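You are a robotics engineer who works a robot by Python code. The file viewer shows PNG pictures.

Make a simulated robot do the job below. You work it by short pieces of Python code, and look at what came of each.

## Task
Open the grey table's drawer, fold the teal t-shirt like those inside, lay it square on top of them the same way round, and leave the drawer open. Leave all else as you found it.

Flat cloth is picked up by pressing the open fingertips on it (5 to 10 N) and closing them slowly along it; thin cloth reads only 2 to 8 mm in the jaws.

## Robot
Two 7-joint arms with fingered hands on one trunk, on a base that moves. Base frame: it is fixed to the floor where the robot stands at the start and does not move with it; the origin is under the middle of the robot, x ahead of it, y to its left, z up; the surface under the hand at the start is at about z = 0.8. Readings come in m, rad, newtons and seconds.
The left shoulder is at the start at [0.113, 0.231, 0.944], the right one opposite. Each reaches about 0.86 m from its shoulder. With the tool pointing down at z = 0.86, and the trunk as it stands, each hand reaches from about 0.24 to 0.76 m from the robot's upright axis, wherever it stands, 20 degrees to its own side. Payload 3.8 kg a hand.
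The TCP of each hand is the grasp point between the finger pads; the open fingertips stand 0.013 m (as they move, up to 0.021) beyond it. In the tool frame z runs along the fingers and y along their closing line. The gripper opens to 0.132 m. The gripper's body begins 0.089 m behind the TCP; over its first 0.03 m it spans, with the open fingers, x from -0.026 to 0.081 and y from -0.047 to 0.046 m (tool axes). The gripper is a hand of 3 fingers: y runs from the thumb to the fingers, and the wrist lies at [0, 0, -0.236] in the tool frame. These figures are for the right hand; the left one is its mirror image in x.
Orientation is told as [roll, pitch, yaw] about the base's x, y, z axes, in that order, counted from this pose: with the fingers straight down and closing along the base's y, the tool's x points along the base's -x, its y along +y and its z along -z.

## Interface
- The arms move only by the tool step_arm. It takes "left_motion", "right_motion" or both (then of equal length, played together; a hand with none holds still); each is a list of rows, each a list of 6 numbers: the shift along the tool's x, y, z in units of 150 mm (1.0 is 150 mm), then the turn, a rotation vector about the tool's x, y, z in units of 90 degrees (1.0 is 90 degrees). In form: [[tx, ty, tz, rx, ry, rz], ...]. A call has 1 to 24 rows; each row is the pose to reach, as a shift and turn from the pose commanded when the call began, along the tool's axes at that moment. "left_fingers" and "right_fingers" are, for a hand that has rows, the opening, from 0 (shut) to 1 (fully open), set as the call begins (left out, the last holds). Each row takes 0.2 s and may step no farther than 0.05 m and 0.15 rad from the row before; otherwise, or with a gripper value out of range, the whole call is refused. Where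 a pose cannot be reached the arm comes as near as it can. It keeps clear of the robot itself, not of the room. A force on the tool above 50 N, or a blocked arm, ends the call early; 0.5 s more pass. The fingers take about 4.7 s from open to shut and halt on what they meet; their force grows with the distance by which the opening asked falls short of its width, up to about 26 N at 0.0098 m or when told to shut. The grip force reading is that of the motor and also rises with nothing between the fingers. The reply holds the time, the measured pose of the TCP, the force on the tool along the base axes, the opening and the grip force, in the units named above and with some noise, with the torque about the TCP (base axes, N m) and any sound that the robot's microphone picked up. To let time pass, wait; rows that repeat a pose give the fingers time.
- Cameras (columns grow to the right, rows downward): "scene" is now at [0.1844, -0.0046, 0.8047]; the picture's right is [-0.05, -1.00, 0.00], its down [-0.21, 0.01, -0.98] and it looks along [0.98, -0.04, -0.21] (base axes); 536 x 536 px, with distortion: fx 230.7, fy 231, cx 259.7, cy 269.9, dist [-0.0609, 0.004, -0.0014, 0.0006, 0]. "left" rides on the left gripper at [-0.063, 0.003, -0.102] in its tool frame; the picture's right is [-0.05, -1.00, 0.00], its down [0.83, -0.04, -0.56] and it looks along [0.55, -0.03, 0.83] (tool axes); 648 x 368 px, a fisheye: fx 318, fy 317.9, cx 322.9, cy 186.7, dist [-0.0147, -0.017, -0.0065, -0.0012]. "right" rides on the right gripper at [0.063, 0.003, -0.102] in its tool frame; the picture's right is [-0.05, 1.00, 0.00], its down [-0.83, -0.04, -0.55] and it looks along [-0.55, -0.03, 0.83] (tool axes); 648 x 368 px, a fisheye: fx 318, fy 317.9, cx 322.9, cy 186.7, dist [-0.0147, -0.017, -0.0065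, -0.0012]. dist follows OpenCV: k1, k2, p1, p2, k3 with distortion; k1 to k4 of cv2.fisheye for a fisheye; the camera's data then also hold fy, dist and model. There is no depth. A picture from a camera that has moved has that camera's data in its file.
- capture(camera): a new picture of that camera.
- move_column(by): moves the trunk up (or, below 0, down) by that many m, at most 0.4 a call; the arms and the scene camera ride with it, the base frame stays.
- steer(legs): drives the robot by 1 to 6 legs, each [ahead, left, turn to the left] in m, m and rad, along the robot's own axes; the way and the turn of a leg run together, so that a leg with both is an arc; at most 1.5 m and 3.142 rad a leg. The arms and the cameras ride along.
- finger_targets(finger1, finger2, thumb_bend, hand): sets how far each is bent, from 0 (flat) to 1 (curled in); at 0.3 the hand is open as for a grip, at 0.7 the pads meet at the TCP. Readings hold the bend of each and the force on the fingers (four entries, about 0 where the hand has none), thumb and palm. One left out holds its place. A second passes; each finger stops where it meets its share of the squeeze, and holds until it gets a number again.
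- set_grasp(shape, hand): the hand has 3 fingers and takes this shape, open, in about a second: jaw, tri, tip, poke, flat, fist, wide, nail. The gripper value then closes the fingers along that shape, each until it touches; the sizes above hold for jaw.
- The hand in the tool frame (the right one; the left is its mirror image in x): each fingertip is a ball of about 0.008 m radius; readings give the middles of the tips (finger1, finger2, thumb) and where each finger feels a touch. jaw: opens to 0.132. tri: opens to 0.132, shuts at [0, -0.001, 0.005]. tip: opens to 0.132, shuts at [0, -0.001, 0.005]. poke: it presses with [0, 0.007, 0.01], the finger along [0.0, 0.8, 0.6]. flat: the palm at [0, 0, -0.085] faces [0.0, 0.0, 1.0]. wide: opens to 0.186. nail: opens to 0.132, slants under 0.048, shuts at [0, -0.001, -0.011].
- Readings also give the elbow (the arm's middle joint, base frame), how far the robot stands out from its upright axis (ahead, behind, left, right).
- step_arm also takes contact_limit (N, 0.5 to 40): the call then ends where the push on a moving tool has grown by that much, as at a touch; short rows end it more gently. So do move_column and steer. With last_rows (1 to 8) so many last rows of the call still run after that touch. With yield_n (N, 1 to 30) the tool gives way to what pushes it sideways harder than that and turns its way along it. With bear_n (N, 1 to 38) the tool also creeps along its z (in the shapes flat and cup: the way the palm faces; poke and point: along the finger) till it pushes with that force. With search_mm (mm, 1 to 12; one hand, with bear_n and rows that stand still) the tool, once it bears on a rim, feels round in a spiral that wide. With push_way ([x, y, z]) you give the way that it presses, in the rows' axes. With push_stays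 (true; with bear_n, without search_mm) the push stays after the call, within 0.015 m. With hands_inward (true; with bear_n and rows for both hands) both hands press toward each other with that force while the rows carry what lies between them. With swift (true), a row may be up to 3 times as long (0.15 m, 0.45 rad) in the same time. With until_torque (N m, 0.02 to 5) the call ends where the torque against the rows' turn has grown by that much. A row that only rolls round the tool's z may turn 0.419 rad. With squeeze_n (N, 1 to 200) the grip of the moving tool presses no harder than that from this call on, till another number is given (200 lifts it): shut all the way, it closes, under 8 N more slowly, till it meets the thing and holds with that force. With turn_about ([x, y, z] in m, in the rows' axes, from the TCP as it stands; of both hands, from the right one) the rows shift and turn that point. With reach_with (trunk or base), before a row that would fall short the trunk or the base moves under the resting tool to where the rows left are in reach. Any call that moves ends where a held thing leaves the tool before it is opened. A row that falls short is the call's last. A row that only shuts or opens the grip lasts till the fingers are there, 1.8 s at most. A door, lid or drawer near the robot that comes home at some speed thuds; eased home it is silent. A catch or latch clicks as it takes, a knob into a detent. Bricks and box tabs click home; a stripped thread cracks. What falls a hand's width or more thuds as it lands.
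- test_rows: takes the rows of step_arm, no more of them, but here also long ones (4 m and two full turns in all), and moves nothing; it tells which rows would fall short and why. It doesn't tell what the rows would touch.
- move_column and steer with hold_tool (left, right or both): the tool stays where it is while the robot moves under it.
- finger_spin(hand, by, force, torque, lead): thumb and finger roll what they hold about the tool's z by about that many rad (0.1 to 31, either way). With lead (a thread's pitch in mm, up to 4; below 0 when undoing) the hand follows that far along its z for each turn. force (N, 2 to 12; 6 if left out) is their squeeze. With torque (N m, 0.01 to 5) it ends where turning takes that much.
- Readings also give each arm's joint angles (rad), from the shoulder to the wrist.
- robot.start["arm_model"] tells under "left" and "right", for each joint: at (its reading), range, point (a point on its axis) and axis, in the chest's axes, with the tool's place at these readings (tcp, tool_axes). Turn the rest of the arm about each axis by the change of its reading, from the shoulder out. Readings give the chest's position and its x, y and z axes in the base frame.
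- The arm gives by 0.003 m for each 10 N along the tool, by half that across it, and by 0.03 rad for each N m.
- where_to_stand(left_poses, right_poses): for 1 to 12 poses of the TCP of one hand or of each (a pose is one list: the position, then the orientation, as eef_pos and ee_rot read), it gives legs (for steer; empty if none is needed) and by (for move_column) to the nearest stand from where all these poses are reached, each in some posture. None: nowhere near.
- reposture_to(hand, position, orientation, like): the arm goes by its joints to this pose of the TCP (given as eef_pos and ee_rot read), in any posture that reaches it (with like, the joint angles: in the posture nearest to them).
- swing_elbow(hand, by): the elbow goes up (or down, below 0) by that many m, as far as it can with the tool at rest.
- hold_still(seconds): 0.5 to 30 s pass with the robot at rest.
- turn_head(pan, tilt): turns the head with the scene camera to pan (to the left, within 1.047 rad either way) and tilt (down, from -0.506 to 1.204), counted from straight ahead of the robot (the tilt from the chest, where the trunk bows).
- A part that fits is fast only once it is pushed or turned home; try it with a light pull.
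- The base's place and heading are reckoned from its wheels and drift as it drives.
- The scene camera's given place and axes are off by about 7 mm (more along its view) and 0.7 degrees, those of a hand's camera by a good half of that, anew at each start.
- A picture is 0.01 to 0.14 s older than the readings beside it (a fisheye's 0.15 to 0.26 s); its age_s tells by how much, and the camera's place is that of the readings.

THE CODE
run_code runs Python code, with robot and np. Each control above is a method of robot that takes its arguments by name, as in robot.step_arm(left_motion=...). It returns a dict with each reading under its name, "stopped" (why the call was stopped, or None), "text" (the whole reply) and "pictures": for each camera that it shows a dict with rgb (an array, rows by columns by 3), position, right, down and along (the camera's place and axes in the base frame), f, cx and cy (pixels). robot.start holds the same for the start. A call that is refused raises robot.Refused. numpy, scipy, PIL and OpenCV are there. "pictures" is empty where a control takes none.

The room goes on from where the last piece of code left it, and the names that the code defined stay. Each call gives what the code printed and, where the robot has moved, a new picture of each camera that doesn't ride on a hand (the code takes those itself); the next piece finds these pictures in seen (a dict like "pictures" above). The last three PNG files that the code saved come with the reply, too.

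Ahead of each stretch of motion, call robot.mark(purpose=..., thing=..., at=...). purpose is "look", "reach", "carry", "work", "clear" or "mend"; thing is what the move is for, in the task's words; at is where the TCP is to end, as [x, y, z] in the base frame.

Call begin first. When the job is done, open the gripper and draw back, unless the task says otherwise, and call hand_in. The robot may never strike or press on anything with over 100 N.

Request:
begin()

```text
The code runs in /workdir/runs/start0.
time_s: 0.0
left_eef_pos: [0.522, 0.1286, 1.0]
left_ee_rot: [0.004, 0.002, -0.004]
left_wrist_force: [0.0, 0.0, 0.0]
left_ft_torque: [0.0, 0.0, 0.0]
left_grip_width: 0.132
left_finger_force: 0.0
left_shape: jaw
left_bend: [0.3, 0.3, 0.3]
left_finger forces: [0.0, 0.1, 0.1, 0.0, 0.0, 0.0]
left_fingertips: [[-0.012, 0.0739, 0.0045], [0.0119, 0.0736, 0.0053], [-0.0005, -0.0744, 0.0043]]
left_joint angles: [2.82, 1.049, -1.541, 1.395, -1.009, 1.89, -0.572]
left_elbow: [0.352, 0.3478, 1.129]
right_eef_pos: [0.3771, -0.2302, 0.9668]
right_ee_rot: [0.005, -0.01, -0.003]
right_wrist_force: [0.0, 0.0, 0.0]
right_ft_torque: [0.0, 0.0, 0.0]
right_grip_width: 0.132
right_finger_force: 0.1
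right_shape: jaw
right_bend: [0.3, 0.3, 0.3]
right_finger forces: [0.1, 0.0, 0.0, 0.1, 0.0, 0.0]
right_fingertips: [[0.0129, 0.074, 0.0045], [-0.0123, 0.0735, 0.0049], [0.0, -0.075, 0.0035]]
right_joint angles: [2.77, 1.566, -1.316, 2.07, 2.278, -1.916, -0.33]
right_elbow: [0.2649, -0.482, 1.0819]
trunk travel left (down, up): [-0.223, 0.258]
robot x, y, heading: [-0.001, 0.0026, 0.003]
stands out: [0.61, 0.3, 0.42, 0.55]
chest position: [0.0692, 0.0001, 0.9297]
chest axes: [[0.8005, 0.0, -0.5994], [0.0, 1.0, 0.0], [0.5994, 0.0, 0.8005]]
head pan, tilt: [-0.045, 0.211]
at 0 s; pictures: scene
```

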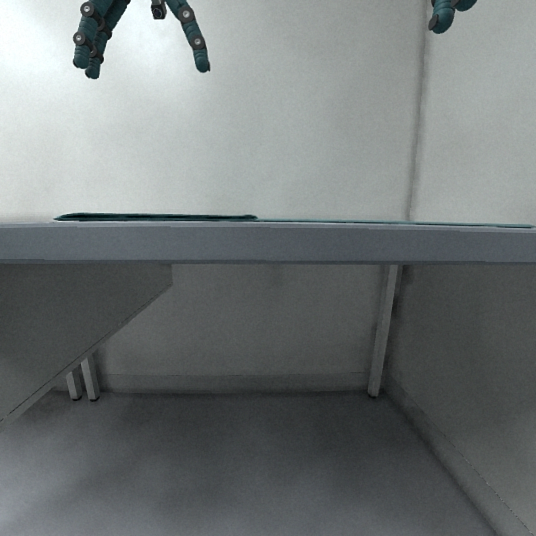

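```python
import numpy as np, cv2, json
from PIL import Image
s=robot.start
for k,v in s.items():
    if k not in('pictures','text'): print(k, v)
def save(p,name,scale=1):
    im=Image.fromarray(p['rgb'])
    if scale!=1: im=im.resize((int(im.width*scale),int(im.height*scale)),Image.LANCZOS)
    im.save(name)
L=robot.capture(camera='left'); R=robot.capture(camera='right')
print(L.keys())
for r,n in((L,'left'),(R,'right')):
    p=r['pictures'][n]; print({k:v for k,v in p.items() if k!='rgb'}); save(p,n+'.png',2)
```

```text
stopped None
time_s 0.0
left_eef_pos [0.522, 0.1286, 1.0]
left_ee_rot [0.004, 0.002, -0.004]
left_wrist_force [0.0, 0.0, 0.0]
left_ft_torque [0.0, 0.0, 0.0]
left_grip_width 0.132
left_finger_force 0.0
left_shape jaw
left_bend [0.3, 0.3, 0.3]
left_finger forces [0.0, 0.1, 0.1, 0.0, 0.0, 0.0]
left_fingertips [[-0.012, 0.0739, 0.0045], [0.0119, 0.0736, 0.0053], [-0.0005, -0.0744, 0.0043]]
left_joint angles [2.82, 1.049, -1.541, 1.395, -1.009, 1.89, -0.572]
left_elbow [0.352, 0.3478, 1.129]
right_eef_pos [0.3771, -0.2302, 0.9668]
right_ee_rot [0.005, -0.01, -0.003]
right_wrist_force [0.0, 0.0, 0.0]
right_ft_torque [0.0, 0.0, 0.0]
right_grip_width 0.132
right_finger_force 0.1
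right_shape jaw
right_bend [0.3, 0.3, 0.3]
right_finger forces [0.1, 0.0, 0.0, 0.1, 0.0, 0.0]
right_fingertips [[0.0129, 0.074, 0.0045], [-0.0123, 0.0735, 0.0049], [0.0, -0.075, 0.0035]]
right_joint angles [2.77, 1.566, -1.316, 2.07, 2.278, -1.916, -0.33]
right_elbow [0.2649, -0.482, 1.0819]
trunk travel left (down, up) [-0.223, 0.258]
robot x, y, heading [-0.001, 0.0026, 0.003]
stands out [0.61, 0.3, 0.42, 0.55]
chest position [0.0692, 0.0001, 0.9297]
chest axes [[0.8005, 0.0, -0.5994], [0.0, 1.0, 0.0], [0.5994, 0.0, 0.8005]]
head pan, tilt [-0.045, 0.211]
arm_model {'left': {'at': [2.8201, 1.04894, -1.54078, 1.39522, -1.0088, 1.89002, -0.57247], 'range': [[-1.15192, 2.96706], [-0.40143, 2.56563], [-2.56563, 2.56563], [0.03491, 2.51327], [-2.86234, 2.86234], [-2.00713, 2.00713], [-3.00197, 3.00197]], 'point': [[0.02, 0.1739, 0.0], [0.0264, 0.2312, 0.038], [0.0488, 0.2742, 0.1216], [0.1066, 0.3483, 0.329], [0.1337, 0.2895, 0.4049], [0.1791, 0.1273, 0.5171], [0.212, 0.1276, 0.473]], 'axis': [[0.0, -0.9553, -0.2955], [-0.9488, -0.0934, 0.3018], [-0.2314, -0.4451, -0.8651], [0.9548, 0.0667, -0.2897], [-0.2242, 0.8015, -0.5544], [0.674, 0.5384, 0.5058], [-0.598, -0.0043, 0.8015]], 'slides': [False, False, False, False, False, False, False], 'tcp': [0.3204, 0.1283, 0.3276], 'tool_axes': [[-0.8015, 0.004, -0.598], [0.0006, 1.0, 0.0059], [0.598, 0.0043, -0.8015]]}, 'right': {'at': [2.76914, 1.56591, -1.31615, 2.07031, 2.27765, -1.91585, -0.33004], 'range': [[-1.15192, 2.96706], [-0.40143, 2.56563], [-2.56563, 2.56563], [0.03491, 2.51327], [-2.86234, 2.86234], [-2.00713, 2.00713], [-3.00197, 3.00197]], 'point': [[0.02, -0.1739, 0.0], [0.0274, -0.2313, 0.0376], [0.038, -0.3114, 0.0907], [0.0656, -0.4819, 0.239], [0.0734, -0.411, 0.3087], [0.0808, -0.2314, 0.4017], [0.1142, -0.2311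, 0.358]], 'axis': [[0.0, -0.9553, 0.2955], [0.9315, -0.1075, -0.3476], [0.1092, -0.8287, 0.549], [-0.9888, -0.0343, 0.1449], [0.0366, 0.8874, 0.4596], [0.7519, -0.3274, 0.5722], [0.6071, 0.0054, -0.7946]], 'slides': [False, False, False, False, False, False, False], 'tcp': [0.2243, -0.2301, 0.2139], 'tool_axes': [[-0.7946, 0.0035, -0.6071], [-0.0005, 1.0, 0.0064], [0.6071, 0.0054, -0.7946]]}}
dict_keys(['stopped', 'text', 'taken', 'pictures'])
{'position': array([0.5856, 0.13  , 1.1022]), 'right': array([ 0.048 , -0.9989, -0.004 ]), 'down': array([-0.8301, -0.0421,  0.5559]), 'along': array([-0.5555, -0.0233, -0.8312]), 'f': 318.0, 'cx': 322.9, 'cy': 186.7, 'fy': 317.9, 'dist': array([-0.0147, -0.017 , -0.0065, -0.0012]), 'model': 'fisheye', 'age_s': 0.178}
{'position': array([ 0.3126, -0.2268,  1.0675]), 'right': array([0.0554, 0.9985, 0.0057]), 'down': array([ 0.8247, -0.0489,  0.5634]), 'along': array([ 0.5628, -0.0265, -0.8262]), 'f': 318.0, 'cx': 322.9, 'cy': 186.7, 'fy': 317.9, 'dist': array([-0.0147, -0.017 , -0.0065, -0.0012]), 'model': 'fisheye', 'age_s': 0.253}
at 0 s; pictures: left.png, right.png
```

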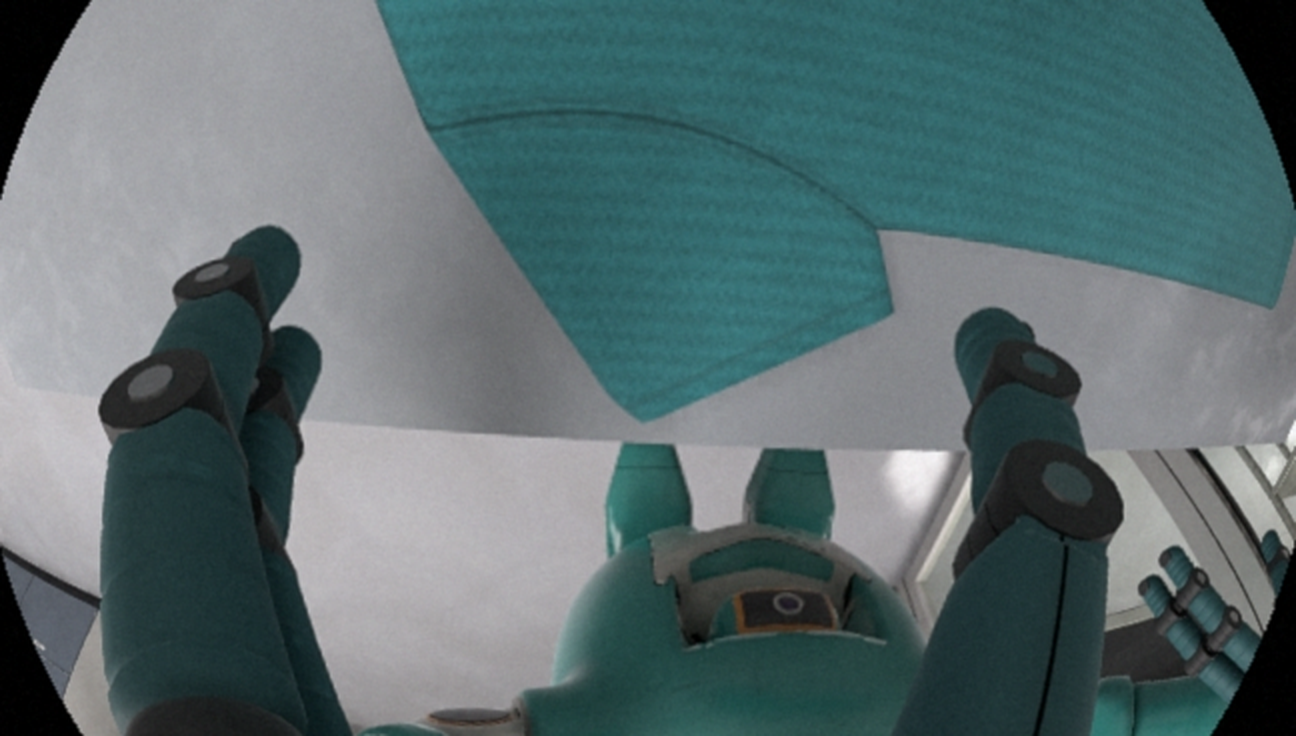

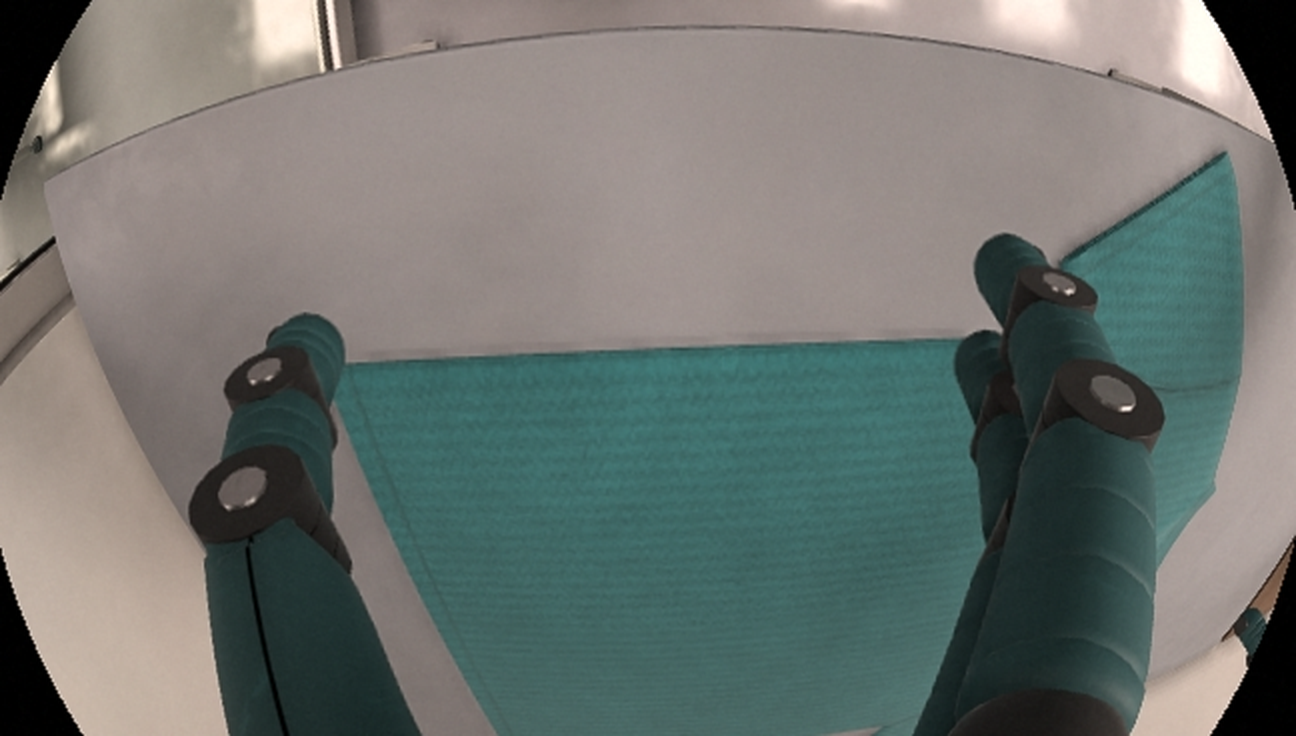

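```python
from scipy.spatial.transform import Rotation as Rot
def proj(p,P):
    P=np.asarray(P,float); sh=P.shape[:-1]; P=P.reshape(-1,3)-np.asarray(p['position'])
    X=P@np.asarray(p['right']); Y=P@np.asarray(p['down']); Z=P@np.asarray(p['along'])
    d=np.asarray(p.get('dist',[0]*5),float); fy=p.get('fy',p['f'])
    if p.get('model')=='fisheye':
        r=np.hypot(X,Y); th=np.arctan2(r,Z)
        td=th*(1+d[0]*th**2+d[1]*th**4+d[2]*th**6+d[3]*th**8)
        s=td/np.maximum(r,1e-9); u=p['f']*X*s+p['cx']; v=fy*Y*s+p['cy']; bad=th>1.35
    else:
        Zs=np.maximum(Z,1e-6); x=X/Zs; y=Y/Zs; r2=x*x+y*y
        k=1+d[0]*r2+d[1]*r2**2+d[4]*r2**3
        u=p['f']*(x*k+2*d[2]*x*y+d[3]*(r2+2*x*x))+p['cx']; v=fy*(y*k+d[2]*(r2+2*y*y)+2*d[3]*x*y)+p['cy']; bad=(Z<1e-3)|(r2>5)
    u=np.where(bad,-1e4,u); v=np.where(bad,-1e4,v)
    return np.stack([u,v],-1).reshape(sh+(2,))
def ray(p,u,v):
    d=np.asarray(p.get('dist',[0]*5),float); fy=p.get('fy',p['f'])
    xd=(u-p['cx'])/p['f']; yd=(v-p['cy'])/fy
    if p.get('model')=='fisheye':
        td=np.hypot(xd,yd); th=td
        for _ in range(30): th=td/(1+d[0]*th**2+d[1]*th**4+d[2]*th**6+d[3]*th**8)
        s=np.sin(th)/max(td,1e-9); c=np.array([xd*s,yd*s,np.cos(th)])
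    else:
        x,y=xd,yd
        for _ in range(50):
            r2=x*x+y*y; k=1+d[0]*r2+d[1]*r2**2+d[4]*r2**3
            x=(xd-(2*d[2]*x*y+d[3]*(r2+2*x*x)))/k; y=(yd-(d[2]*(r2+2*y*y)+2*d[3]*x*y))/k
        c=np.array([x,y,1.]); c/=np.linalg.norm(c)
    return c[0]*np.asarray(p['right'])+c[1]*np.asarray(p['down'])+c[2]*np.asarray(p['along'])
def hit(p,u,v,val,ax=2):
    r=ray(p,u,v); o=np.asarray(p['position']); return o+r*(val-o[ax])/r[ax]
def tri(obs):
    A=np.zeros((3,3)); b=np.zeros(3)
    for p,u,v in obs:
        r=ray(p,u,v); M=np.eye(3)-np.outer(r,r); A+=M; b+=M@np.asarray(p['position'])
    X=np.linalg.solve(A,b)
    return X,[np.round(proj(p,X)-[u,v],1) for p,u,v in obs]
def ortho(p,z,xr=(0.2,1.1),yr=(-0.6,0.6),res=0.001,grid=True,g=0.1):
    xs=np.arange(xr[1],xr[0],-res); ys=np.arange(yr[1],yr[0],-res)
    X,Y=np.meshgrid(xs,ys,indexing='ij'); uv=proj(p,np.stack([X,Y,np.full_like(X,z)],-1)).astype(np.float32)
    im=cv2.remap(np.ascontiguousarray(p['rgb']),uv[...,0],uv[...,1],cv2.INTER_CUBIC)
    if grid:
        ov=im.copy()
        for x in np.arange(np.ceil(xr[0]/g)*g,xr[1],g):
            r=int(round((xr[1]-x)/res)); cv2.line(ov,(0,r),(im.shape[1],r),(255,255,0),1)
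        for y in np.arange(np.ceil(yr[0]/g)*g,yr[1],g):
            c=int(round((yr[1]-y)/res)); cv2.line(ov,(c,0),(c,im.shape[0]),(255,255,0),1)
        im=cv2.addWeighted(im,0.7,ov,0.3,0)
        for x in np.arange(np.ceil(xr[0]/g)*g,xr[1],g):
            r=int(round((xr[1]-x)/res)); cv2.putText(im,'%.2f'%x,(2,r-2),0,0.4,(255,60,60),1)
        for y in np.arange(np.ceil(yr[0]/g)*g,yr[1],g):
            c=int(round((yr[1]-y)/res)); cv2.putText(im,'%.2f'%y,(c+2,12),0,0.4,(255,60,60),1)
    return im
def sv(im,n): Image.fromarray(im).save(n)
pL0=L['pictures']['left']; pR0=R['pictures']['right']; pS0=s['pictures']['scene']
print({k:v for k,v in pS0.items() if k!='rgb'})
sv(ortho(pL0,0.795),'oL.png'); sv(ortho(pR0,0.795),'oR.png'); save(pS0,'s0.png',2)
```

```text
{'position': array([ 0.1844, -0.0046,  0.8047]), 'right': array([-0.0459, -0.9989,  0.    ]), 'down': array([-0.2094,  0.0096, -0.9778]), 'along': array([ 0.9768, -0.0449, -0.2096]), 'f': 230.7, 'cx': 259.7, 'cy': 269.9, 'fy': 231.0, 'dist': array([-0.0609,  0.004 , -0.0014,  0.0006,  0.    ]), 'model': 'radial', 'age_s': 0.02}
at 0 s; pictures: oL.png, oR.png, s0.png
```

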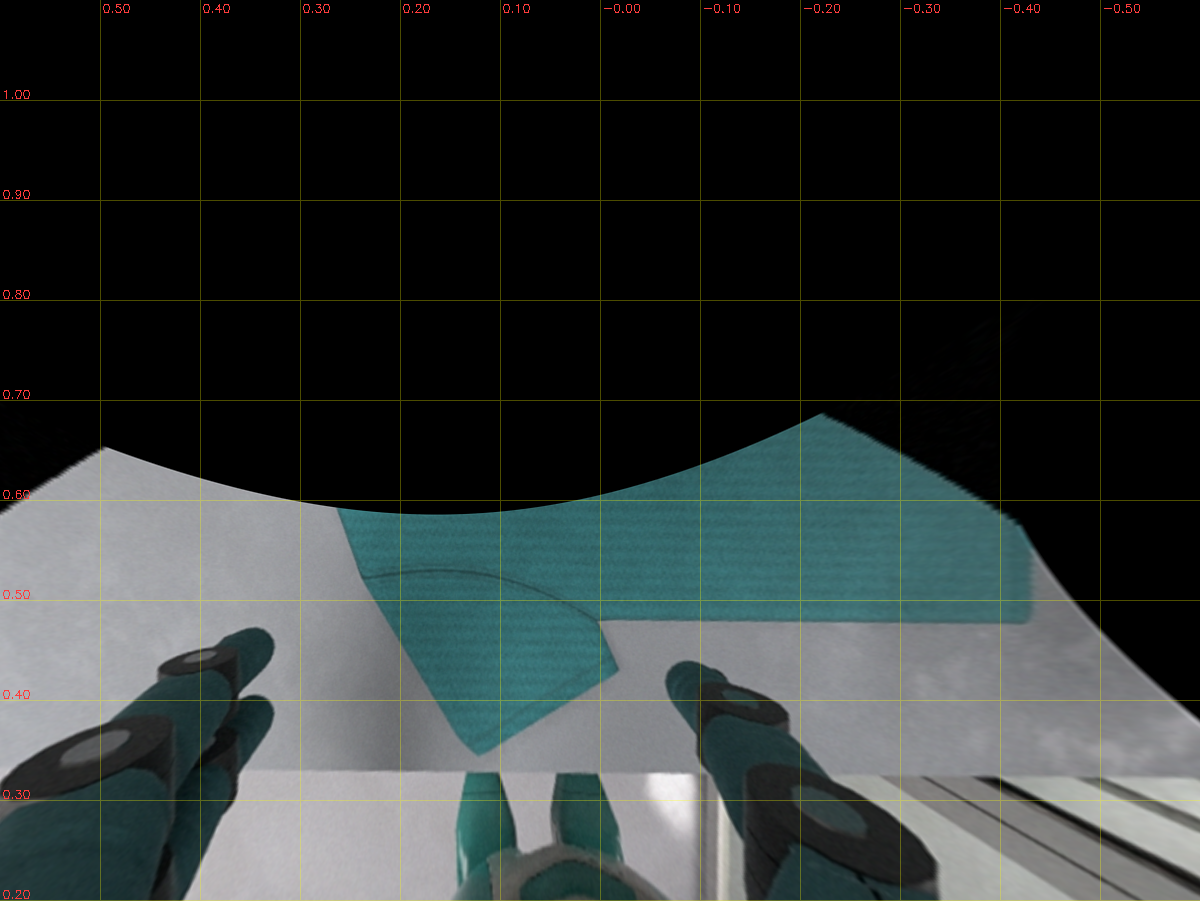

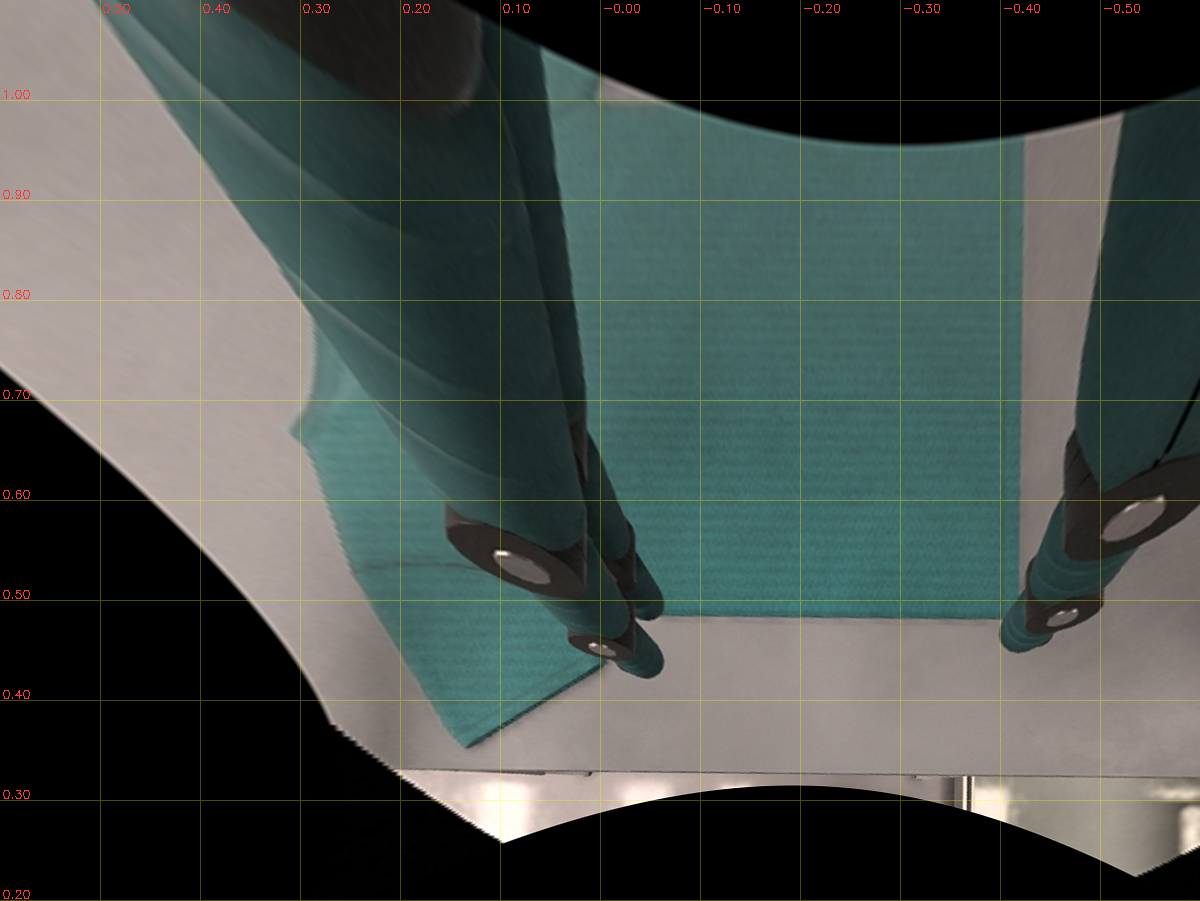

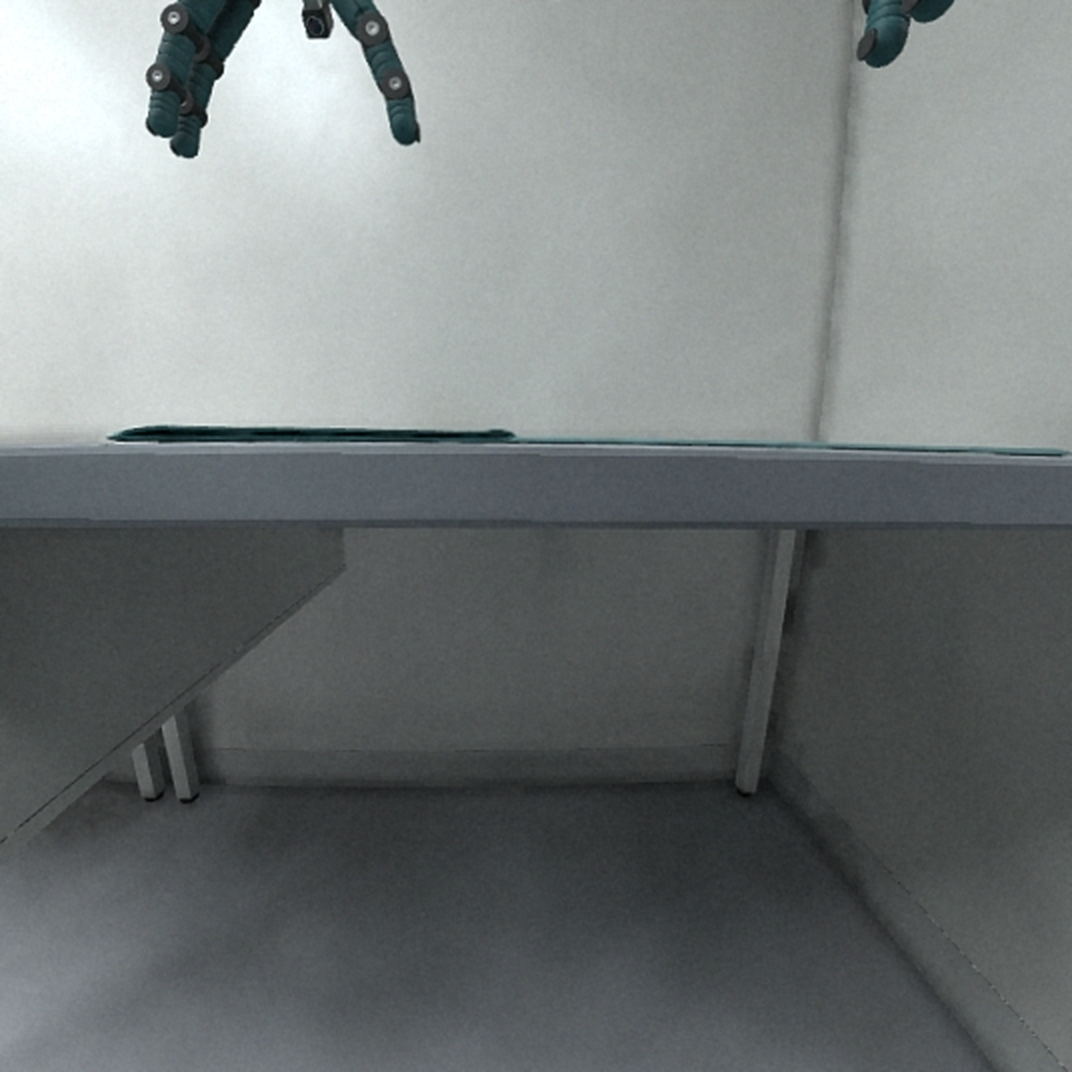

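```python
robot.mark(purpose='look',thing="the grey table's drawer",at=[0.522,0.129,1.0])
r=robot.turn_head(pan=1.0,tilt=0.3)
print(r['text'])
pS1=r['pictures']['scene']; save(pS1,'s1.png',2)
```

```text
time_s: 1.4
left_eef_pos: [0.522, 0.1285, 1.0]
left_ee_rot: [0.004, 0.002, -0.004]
left_wrist_force: [0.0, 0.0, 0.0]
left_ft_torque: [0.0, -0.01, 0.0]
left_grip_width: 0.132
left_finger_force: 0.0
left_shape: jaw
left_bend: [0.3, 0.3, 0.3]
left_finger forces: [0.0, 0.0, 0.1, 0.0, 0.0, 0.0]
left_fingertips: [[-0.012, 0.0739, 0.0045], [0.0119, 0.0736, 0.0053], [-0.0005, -0.0744, 0.0043]]
left_joint angles: [2.82, 1.049, -1.541, 1.395, -1.009, 1.89, -0.572]
left_elbow: [0.352, 0.3478, 1.129]
right_eef_pos: [0.3771, -0.2302, 0.9668]
right_ee_rot: [0.005, -0.01, -0.003]
right_wrist_force: [0.1, 0.0, -0.1]
right_ft_torque: [0.01, 0.02, 0.0]
right_grip_width: 0.132
right_finger_force: 0.0
right_shape: jaw
right_bend: [0.3, 0.3, 0.3]
right_finger forces: [0.0, 0.0, 0.1, 0.0, 0.1, 0.0]
right_fingertips: [[0.0129, 0.074, 0.0045], [-0.0123, 0.0735, 0.0049], [0.0, -0.075, 0.0035]]
right_joint angles: [2.77, 1.566, -1.316, 2.07, 2.278, -1.916, -0.33]
right_elbow: [0.2649, -0.482, 1.0819]
trunk travel left (down, up): [-0.223, 0.258]
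robot x, y, heading: [-0.001, 0.0026, 0.003]
stands out: [0.61, 0.3, 0.42, 0.55]
chest position: [0.0692, 0.0001, 0.9297]
chest axes: [[0.8005, 0.0, -0.5994], [0.0, 1.0, 0.0], [0.5994, 0.0, 0.8005]]
head pan, tilt: [0.599, 0.401]
cut short: leg 1
Traceback (most recent call last):
  File "code3", line 5, in <module>
    pS1=r['pictures']['scene']; save(pS1,'s1.png',2)
        ~~~~~~~~~~~~~^^^^^^^^^
KeyError: 'scene'
at 1 s; pictures: scene
```

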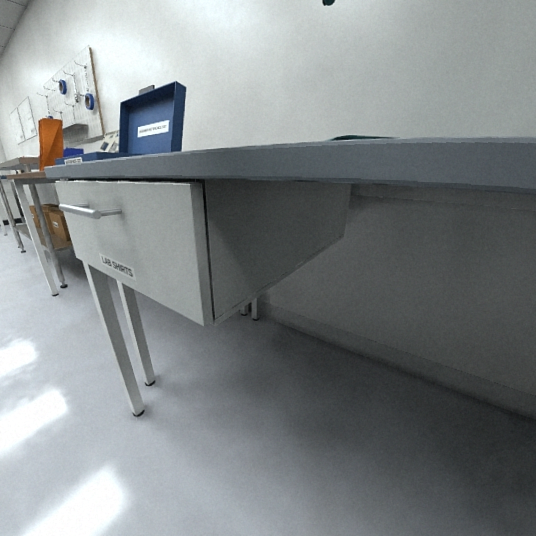

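```python
print(r['stopped'], r.keys())
pS1=seen['scene']; print({k:v for k,v in pS1.items() if k!='rgb'})
def crop(p,box,name,scale=4):
    im=Image.fromarray(p['rgb']).crop(box); im=im.resize((im.width*scale,im.height*scale),Image.BICUBIC); im.save(name)
crop(pS1,(0,70,270,340),'c1.png',4)
save(pS1,'s1.png',2)
```

```text
None dict_keys(['stopped', 'text', 'time_s', 'left_eef_pos', 'left_ee_rot', 'left_wrist_force', 'left_ft_torque', 'left_grip_width', 'left_finger_force', 'left_shape', 'left_bend', 'left_finger forces', 'left_fingertips', 'left_joint angles', 'left_elbow', 'right_eef_pos', 'right_ee_rot', 'right_wrist_force', 'right_ft_torque', 'right_grip_width', 'right_finger_force', 'right_shape', 'right_bend', 'right_finger forces', 'right_fingertips', 'right_joint angles', 'right_elbow', 'trunk travel left (down, up)', 'robot x, y, heading', 'stands out', 'chest position', 'chest axes', 'head pan, tilt', 'cut short', 'pictures'])
{'position': array([0.166 , 0.0565, 0.7856]), 'right': array([ 0.5639, -0.8258,  0.    ]), 'down': array([-0.3221, -0.22  , -0.9208]), 'along': array([ 0.7604,  0.5192, -0.3901]), 'f': 230.7, 'cx': 259.7, 'cy': 269.9, 'fy': 231.0, 'dist': array([-0.0609,  0.004 , -0.0014,  0.0006,  0.    ]), 'model': 'radial', 'age_s': 0.017}
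at 1 s; pictures: c1.png, s1.png
```

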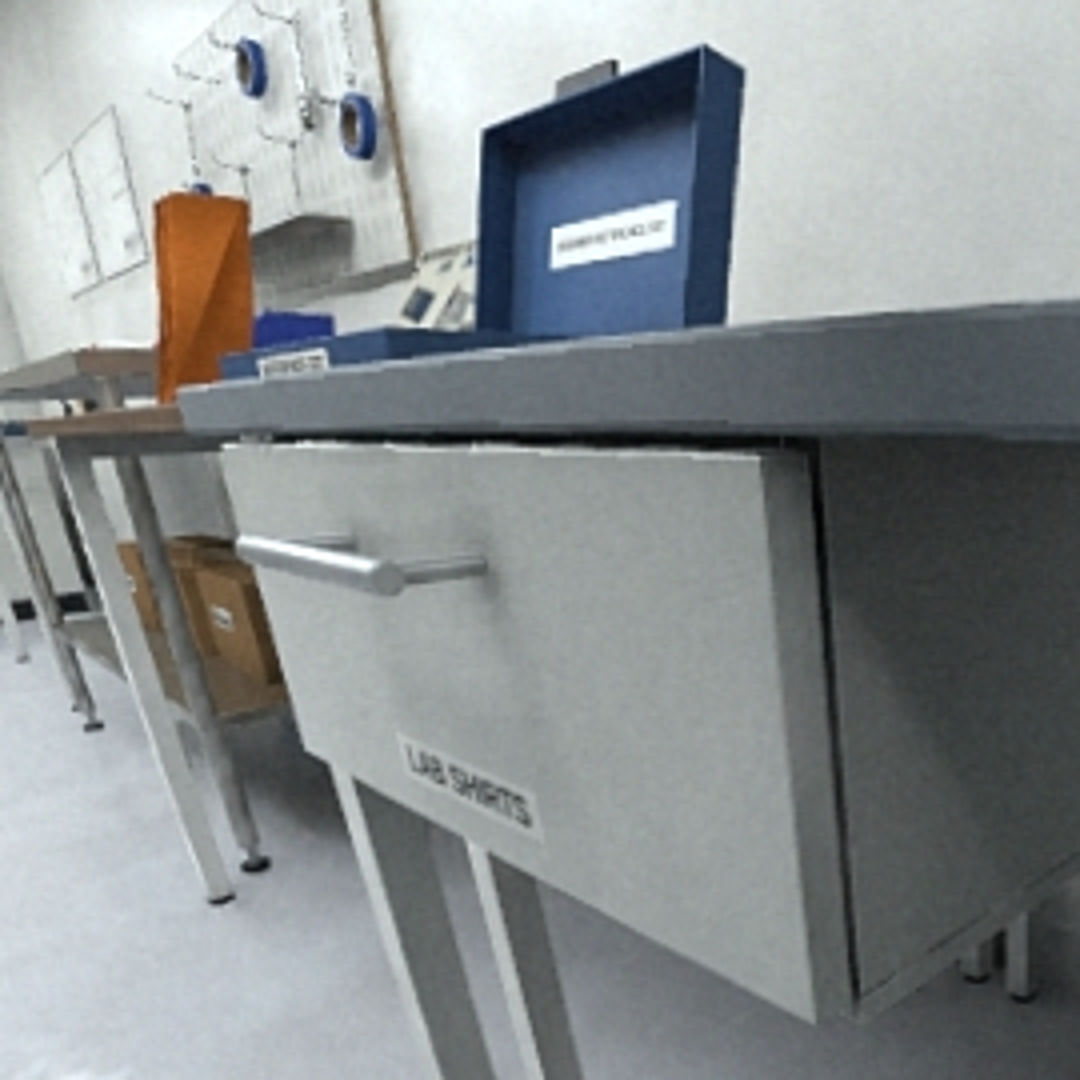

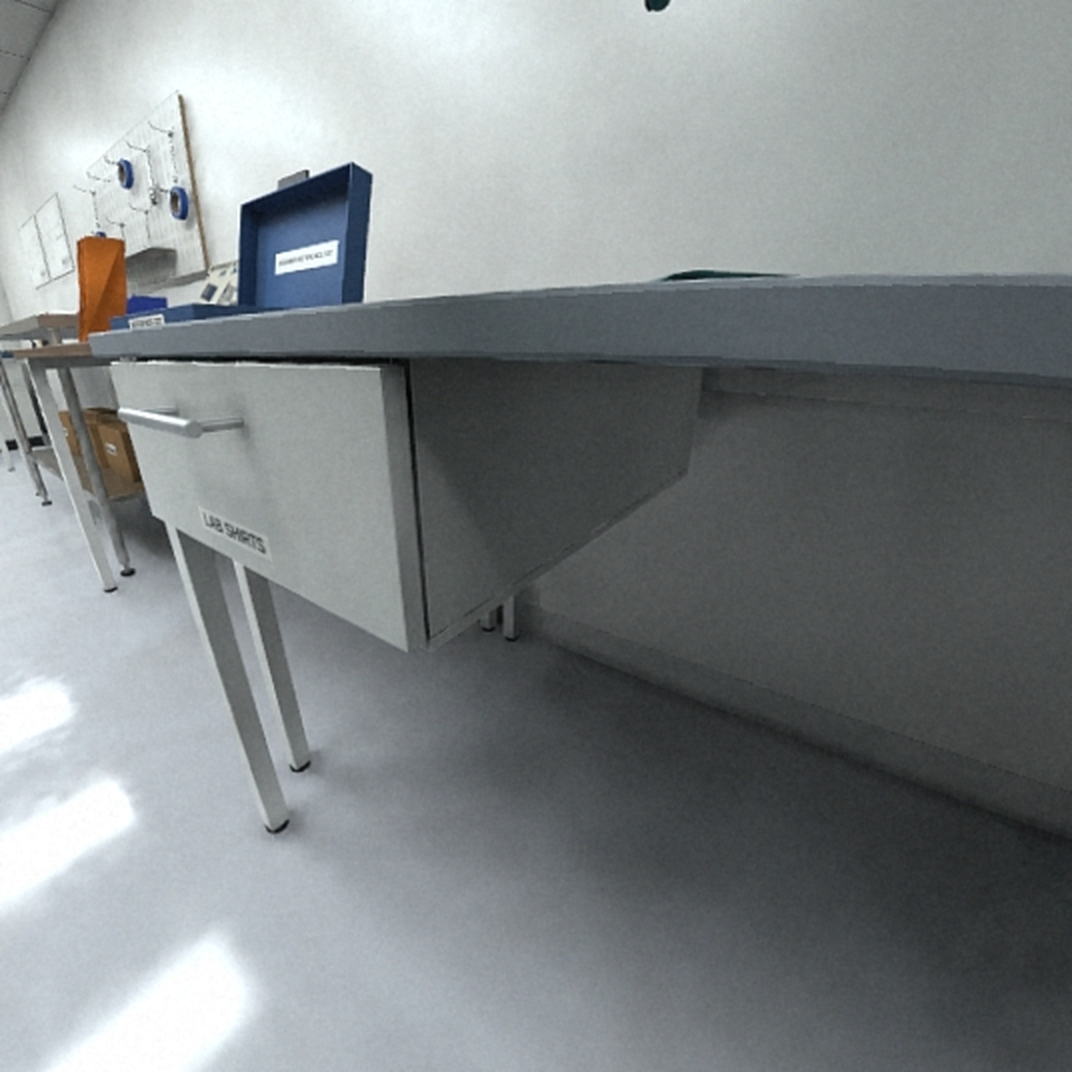

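```python
print('rear corner',tri([(pS0,172,284),(pS1,344.5,236)]))
c=lambda x,y:(x/4-0.375,70+y/4-0.375)
for xf in (0.32,0.33,0.34,0.35):
    print('xf',xf)
    for n,(a,b) in dict(TR=(760,453),BR=(816,1022),TL=(221,446),BL=(306,750),postR=(484,566),postL=(352,544),tabL=(178,393),tabLb=(188,433)).items():
        print(n,np.round(hit(pS1,*c(a,b),xf,0),3))
for u,v in((0,262),(260,260),(500,260),(0,226),(260,227),(500,231)):
    print(u,v,np.round(hit(pS0,u,v,0.327,0),4))
# side of housing
for y in (0.28,0.30,0.32): print(y,np.round(hit(pS0,0,423,y,1),3),np.round(hit(pS0,172,284,y,1),3),np.round(hit(pS1,*c(860,1015),y,1),3),np.round(hit(pS1,344.5,236,y,1),3))
print('legs',hit(pS0,373,397,0),hit(pS0,93,401,0),hit(pS0,75,401,0),hit(pS1,138,415,0),hit(pS1,150,385,0))
print('wall',hit(pS0,250,393,0),hit(pS0,390,393,0),hit(pS0,498,535,0))
```

```text
rear corner (array([0.82698853, 0.2168448 , 0.62419537]), [array([0.4, 1.2]), array([-0.1, -1.3])])
xf 0.32
TR [0.32  0.243 0.777]
BR [0.32  0.246 0.612]
TL [0.32  0.653 0.779]
BL [0.32  0.66  0.618]
postR [0.32  0.395 0.739]
postL [0.32  0.511 0.74 ]
tabL [0.32  0.703 0.806]
tabLb [0.32  0.705 0.786]
xf 0.33
TR [0.33  0.255 0.777]
BR [0.33  0.258 0.601]
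TL [0.33  0.692 0.779]
BL [0.33  0.7   0.607]
postR [0.33  0.417 0.736]
postL [0.33  0.54  0.737]
tabL [0.33  0.744 0.807]
tabLb [0.33  0.747 0.786]
xf 0.34
TR [0.34  0.267 0.776]
BR [0.34 0.27 0.59]
TL [0.34  0.731 0.778]
BL [0.34  0.739 0.596]
postR [0.34  0.439 0.733]
postL [0.34  0.57  0.734]
tabL [0.34  0.786 0.808]
tabLb [0.34  0.789 0.786]
xf 0.35
TR [0.35  0.279 0.776]
BR [0.35  0.282 0.579]
TL [0.35  0.769 0.778]
BL [0.35  0.778 0.585]
postR [0.35  0.461 0.73 ]
postL [0.35  0.6   0.731]
tabL [0.35  0.828 0.809]
tabLb [0.35  0.831 0.786]
0 262 [0.327  0.1576 0.7807]
260 260 [ 0.327  -0.0113  0.7804]
500 260 [ 0.327  -0.1818  0.7793]
0 226 [0.327  0.1524 0.8036]
260 227 [ 0.327  -0.0113  0.8008]
500 231 [ 0.327  -0.177   0.7996]
0.28 [0.386 0.28  0.587] [1.008 0.28  0.578] [0.37  0.28  0.571] [1.092 0.28  0.554]
0.3 [0.4   0.3   0.572] [1.066 0.3   0.562] [0.388 0.3   0.552] [1.174 0.3   0.534]
0.32 [0.414 0.32  0.556] [1.123 0.32  0.546] [0.406 0.32  0.533] [1.257 0.32  0.513]
legs [ 1.05799618 -0.57825021  0.        ] [1.07592075 0.72706857 0.        ] [1.07292969 0.81238603 0.        ] [0.35213496 0.71124501 0.        ] [0.45421552 0.79393346 0.        ]
wall [ 1.12318599e+00 -9.84506669e-04  0.00000000e+00] [ 1.0755063  -0.67404945  0.        ] [ 0.51077808 -0.65736728  0.        ]
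at 1 s; pictures: none, as the robot has not moved
```

```python
R0=np.diag([-1.,1,-1])
def Rof(rpy): return Rot.from_euler('xyz',rpy).as_matrix()@R0
def rpyof(Rm): return Rot.from_matrix(Rm@R0.T).as_euler('xyz')
ST={}
def upd(r):
    for k,v in r.items():
        if k not in('pictures','text'): ST[k]=v
    return r
def brief(r,h=('left','right')):
    print('t',r['time_s'],'stopped',r['stopped'],{k:r[k] for k in r if k not in KEYS0})
    for a in h: print(a,'pos',r[a+'_eef_pos'],'rot',r[a+'_ee_rot'],'F',r[a+'_wrist_force'],'w',r[a+'_grip_width'],'gf',r[a+'_finger_force'],'elbow',r[a+'_elbow'],'q',r[a+'_joint angles'])
    print('base',r['robot x, y, heading'],'chest',r['chest position'],r['chest axes'][0],'trunk',r['trunk travel left (down, up)'],'out',r['stands out'],'head',r['head pan, tilt'])
KEYS0=set(s.keys())
def cap(n): return robot.capture(camera=n)['pictures'][n]
robot.mark(purpose='look',thing="the grey table's drawer and the teal t-shirt",at=[0.522,0.129,1.25])
r=upd(robot.move_column(by=0.25)); brief(r)
pS2=cap('scene'); pL2=cap('left'); pR2=cap('right')
print({k:v for k,v in pS2.items() if k!='rgb'})
save(pS2,'s.png',2); save(pL2,'l.png',2); save(pR2,'r.png',2)
```

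```text
t 5.0 stopped None {}
left pos [0.5241, 0.1287, 1.2475] rot [0.004, 0.003, -0.005] F [0.2, -0.1, 0.0] w 0.132 gf 0.0 elbow [0.311, 0.293, 1.353] q [2.136, 0.747, -1.243, 0.958, -1.274, 2.004, -0.812]
right pos [0.3793, -0.23, 1.2149] rot [0.005, -0.009, -0.005] F [0.4, 0.0, 0.0] w 0.132 gf 0.0 elbow [0.239, -0.457, 1.31] q [1.869, 1.285, -0.923, 1.819, 2.059, -2.009, -0.443]
base [-0.0008, 0.0026, 0.003] chest [-0.0083, 0.0002, 1.1768] [0.9864, 0.0001, -0.1646] trunk [-0.473, 0.008] out [0.61, 0.28, 0.36, 0.53] head [0.599, 0.401]
{'position': array([0.192 , 0.0565, 1.0645]), 'right': array([ 5.640e-01, -8.258e-01, -5.000e-04]), 'down': array([-0.3231, -0.2201, -0.9204]), 'along': array([ 0.76  ,  0.5193, -0.3909]), 'f': 230.7, 'cx': 259.7, 'cy': 269.9, 'fy': 231.0, 'dist': array([-0.0609,  0.004 , -0.0014,  0.0006,  0.    ]), 'model': 'radial', 'age_s': 0.022}
at 5 s; pictures: scene, s.png, l.png, r.png
```

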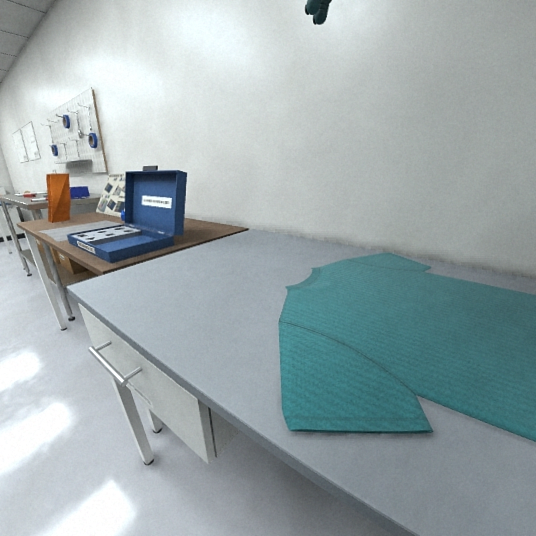

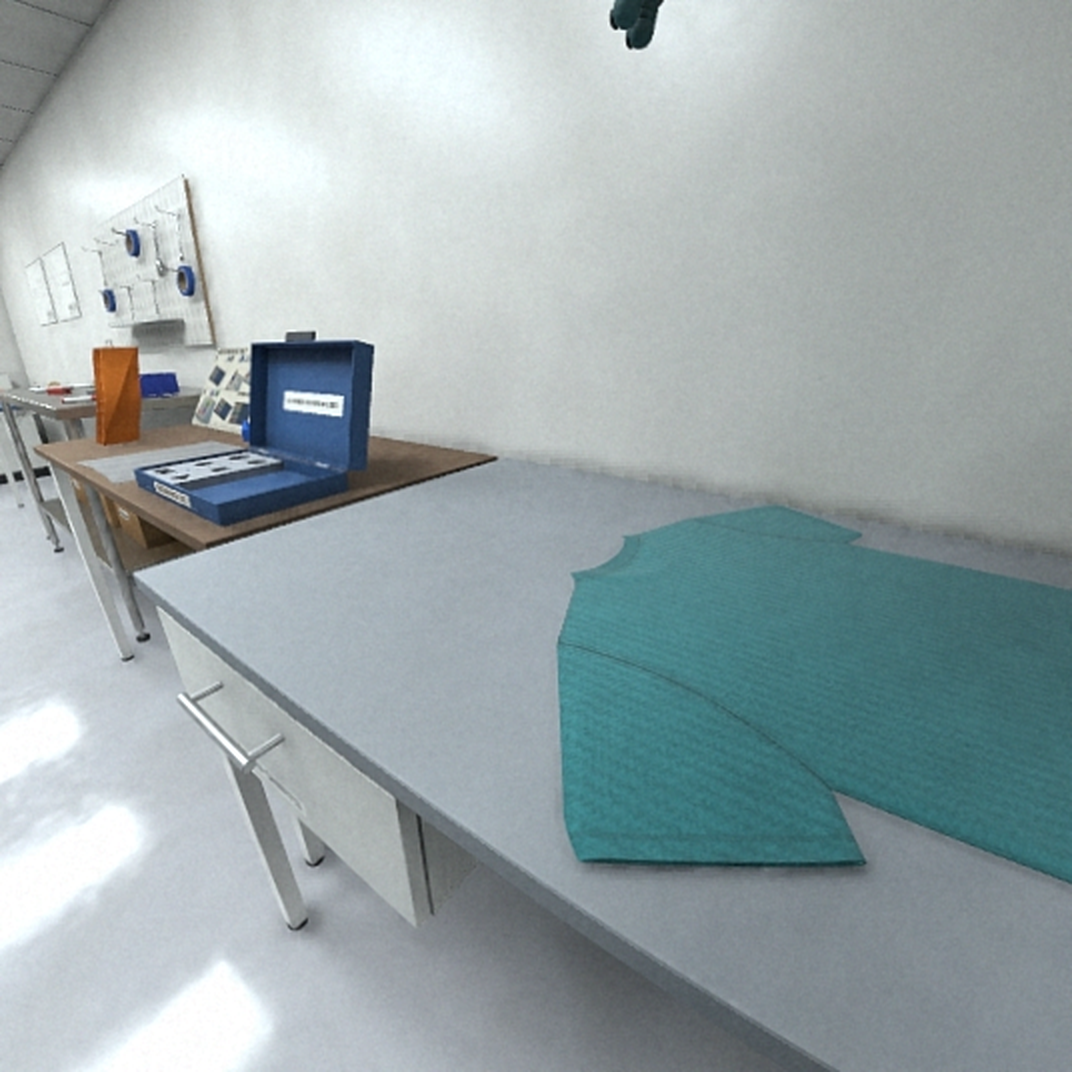

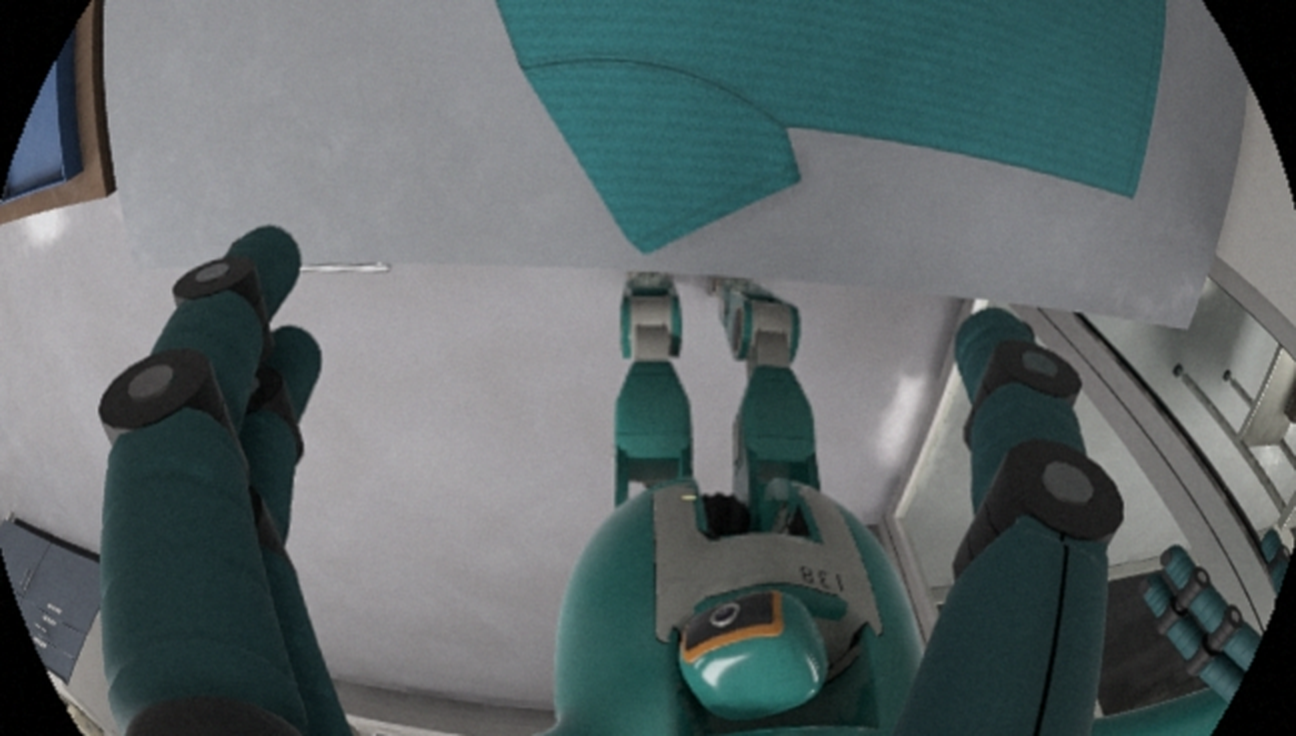

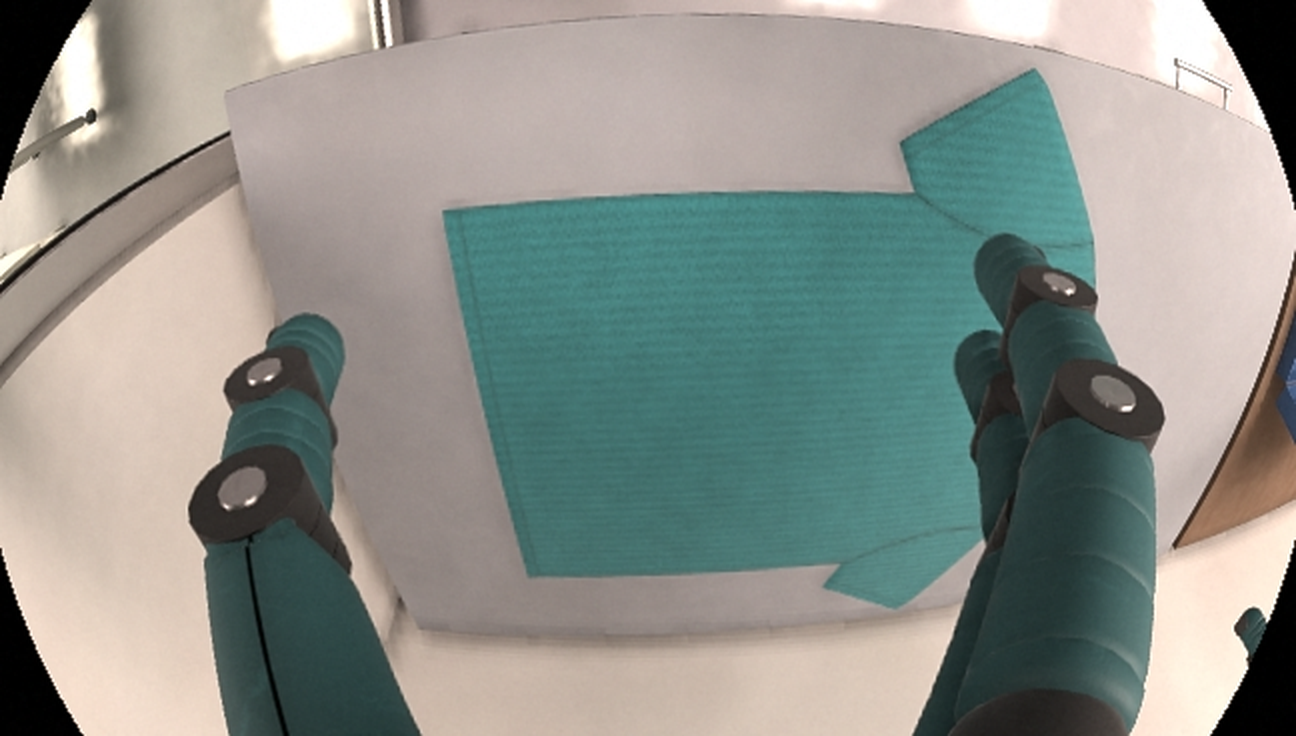

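```python
crop(pS2,(60,280,260,480),'c2.png',5)
sv(ortho(pR2,0.803,xr=(0.2,1.25),yr=(-0.7,0.8),res=0.00125),'oR.png')
sv(ortho(pS2,0.803,xr=(0.2,1.25),yr=(-0.7,0.8),res=0.00125),'oS.png')
```

```text
at 5 s; pictures: c2.png, oR.png, oS.png
```

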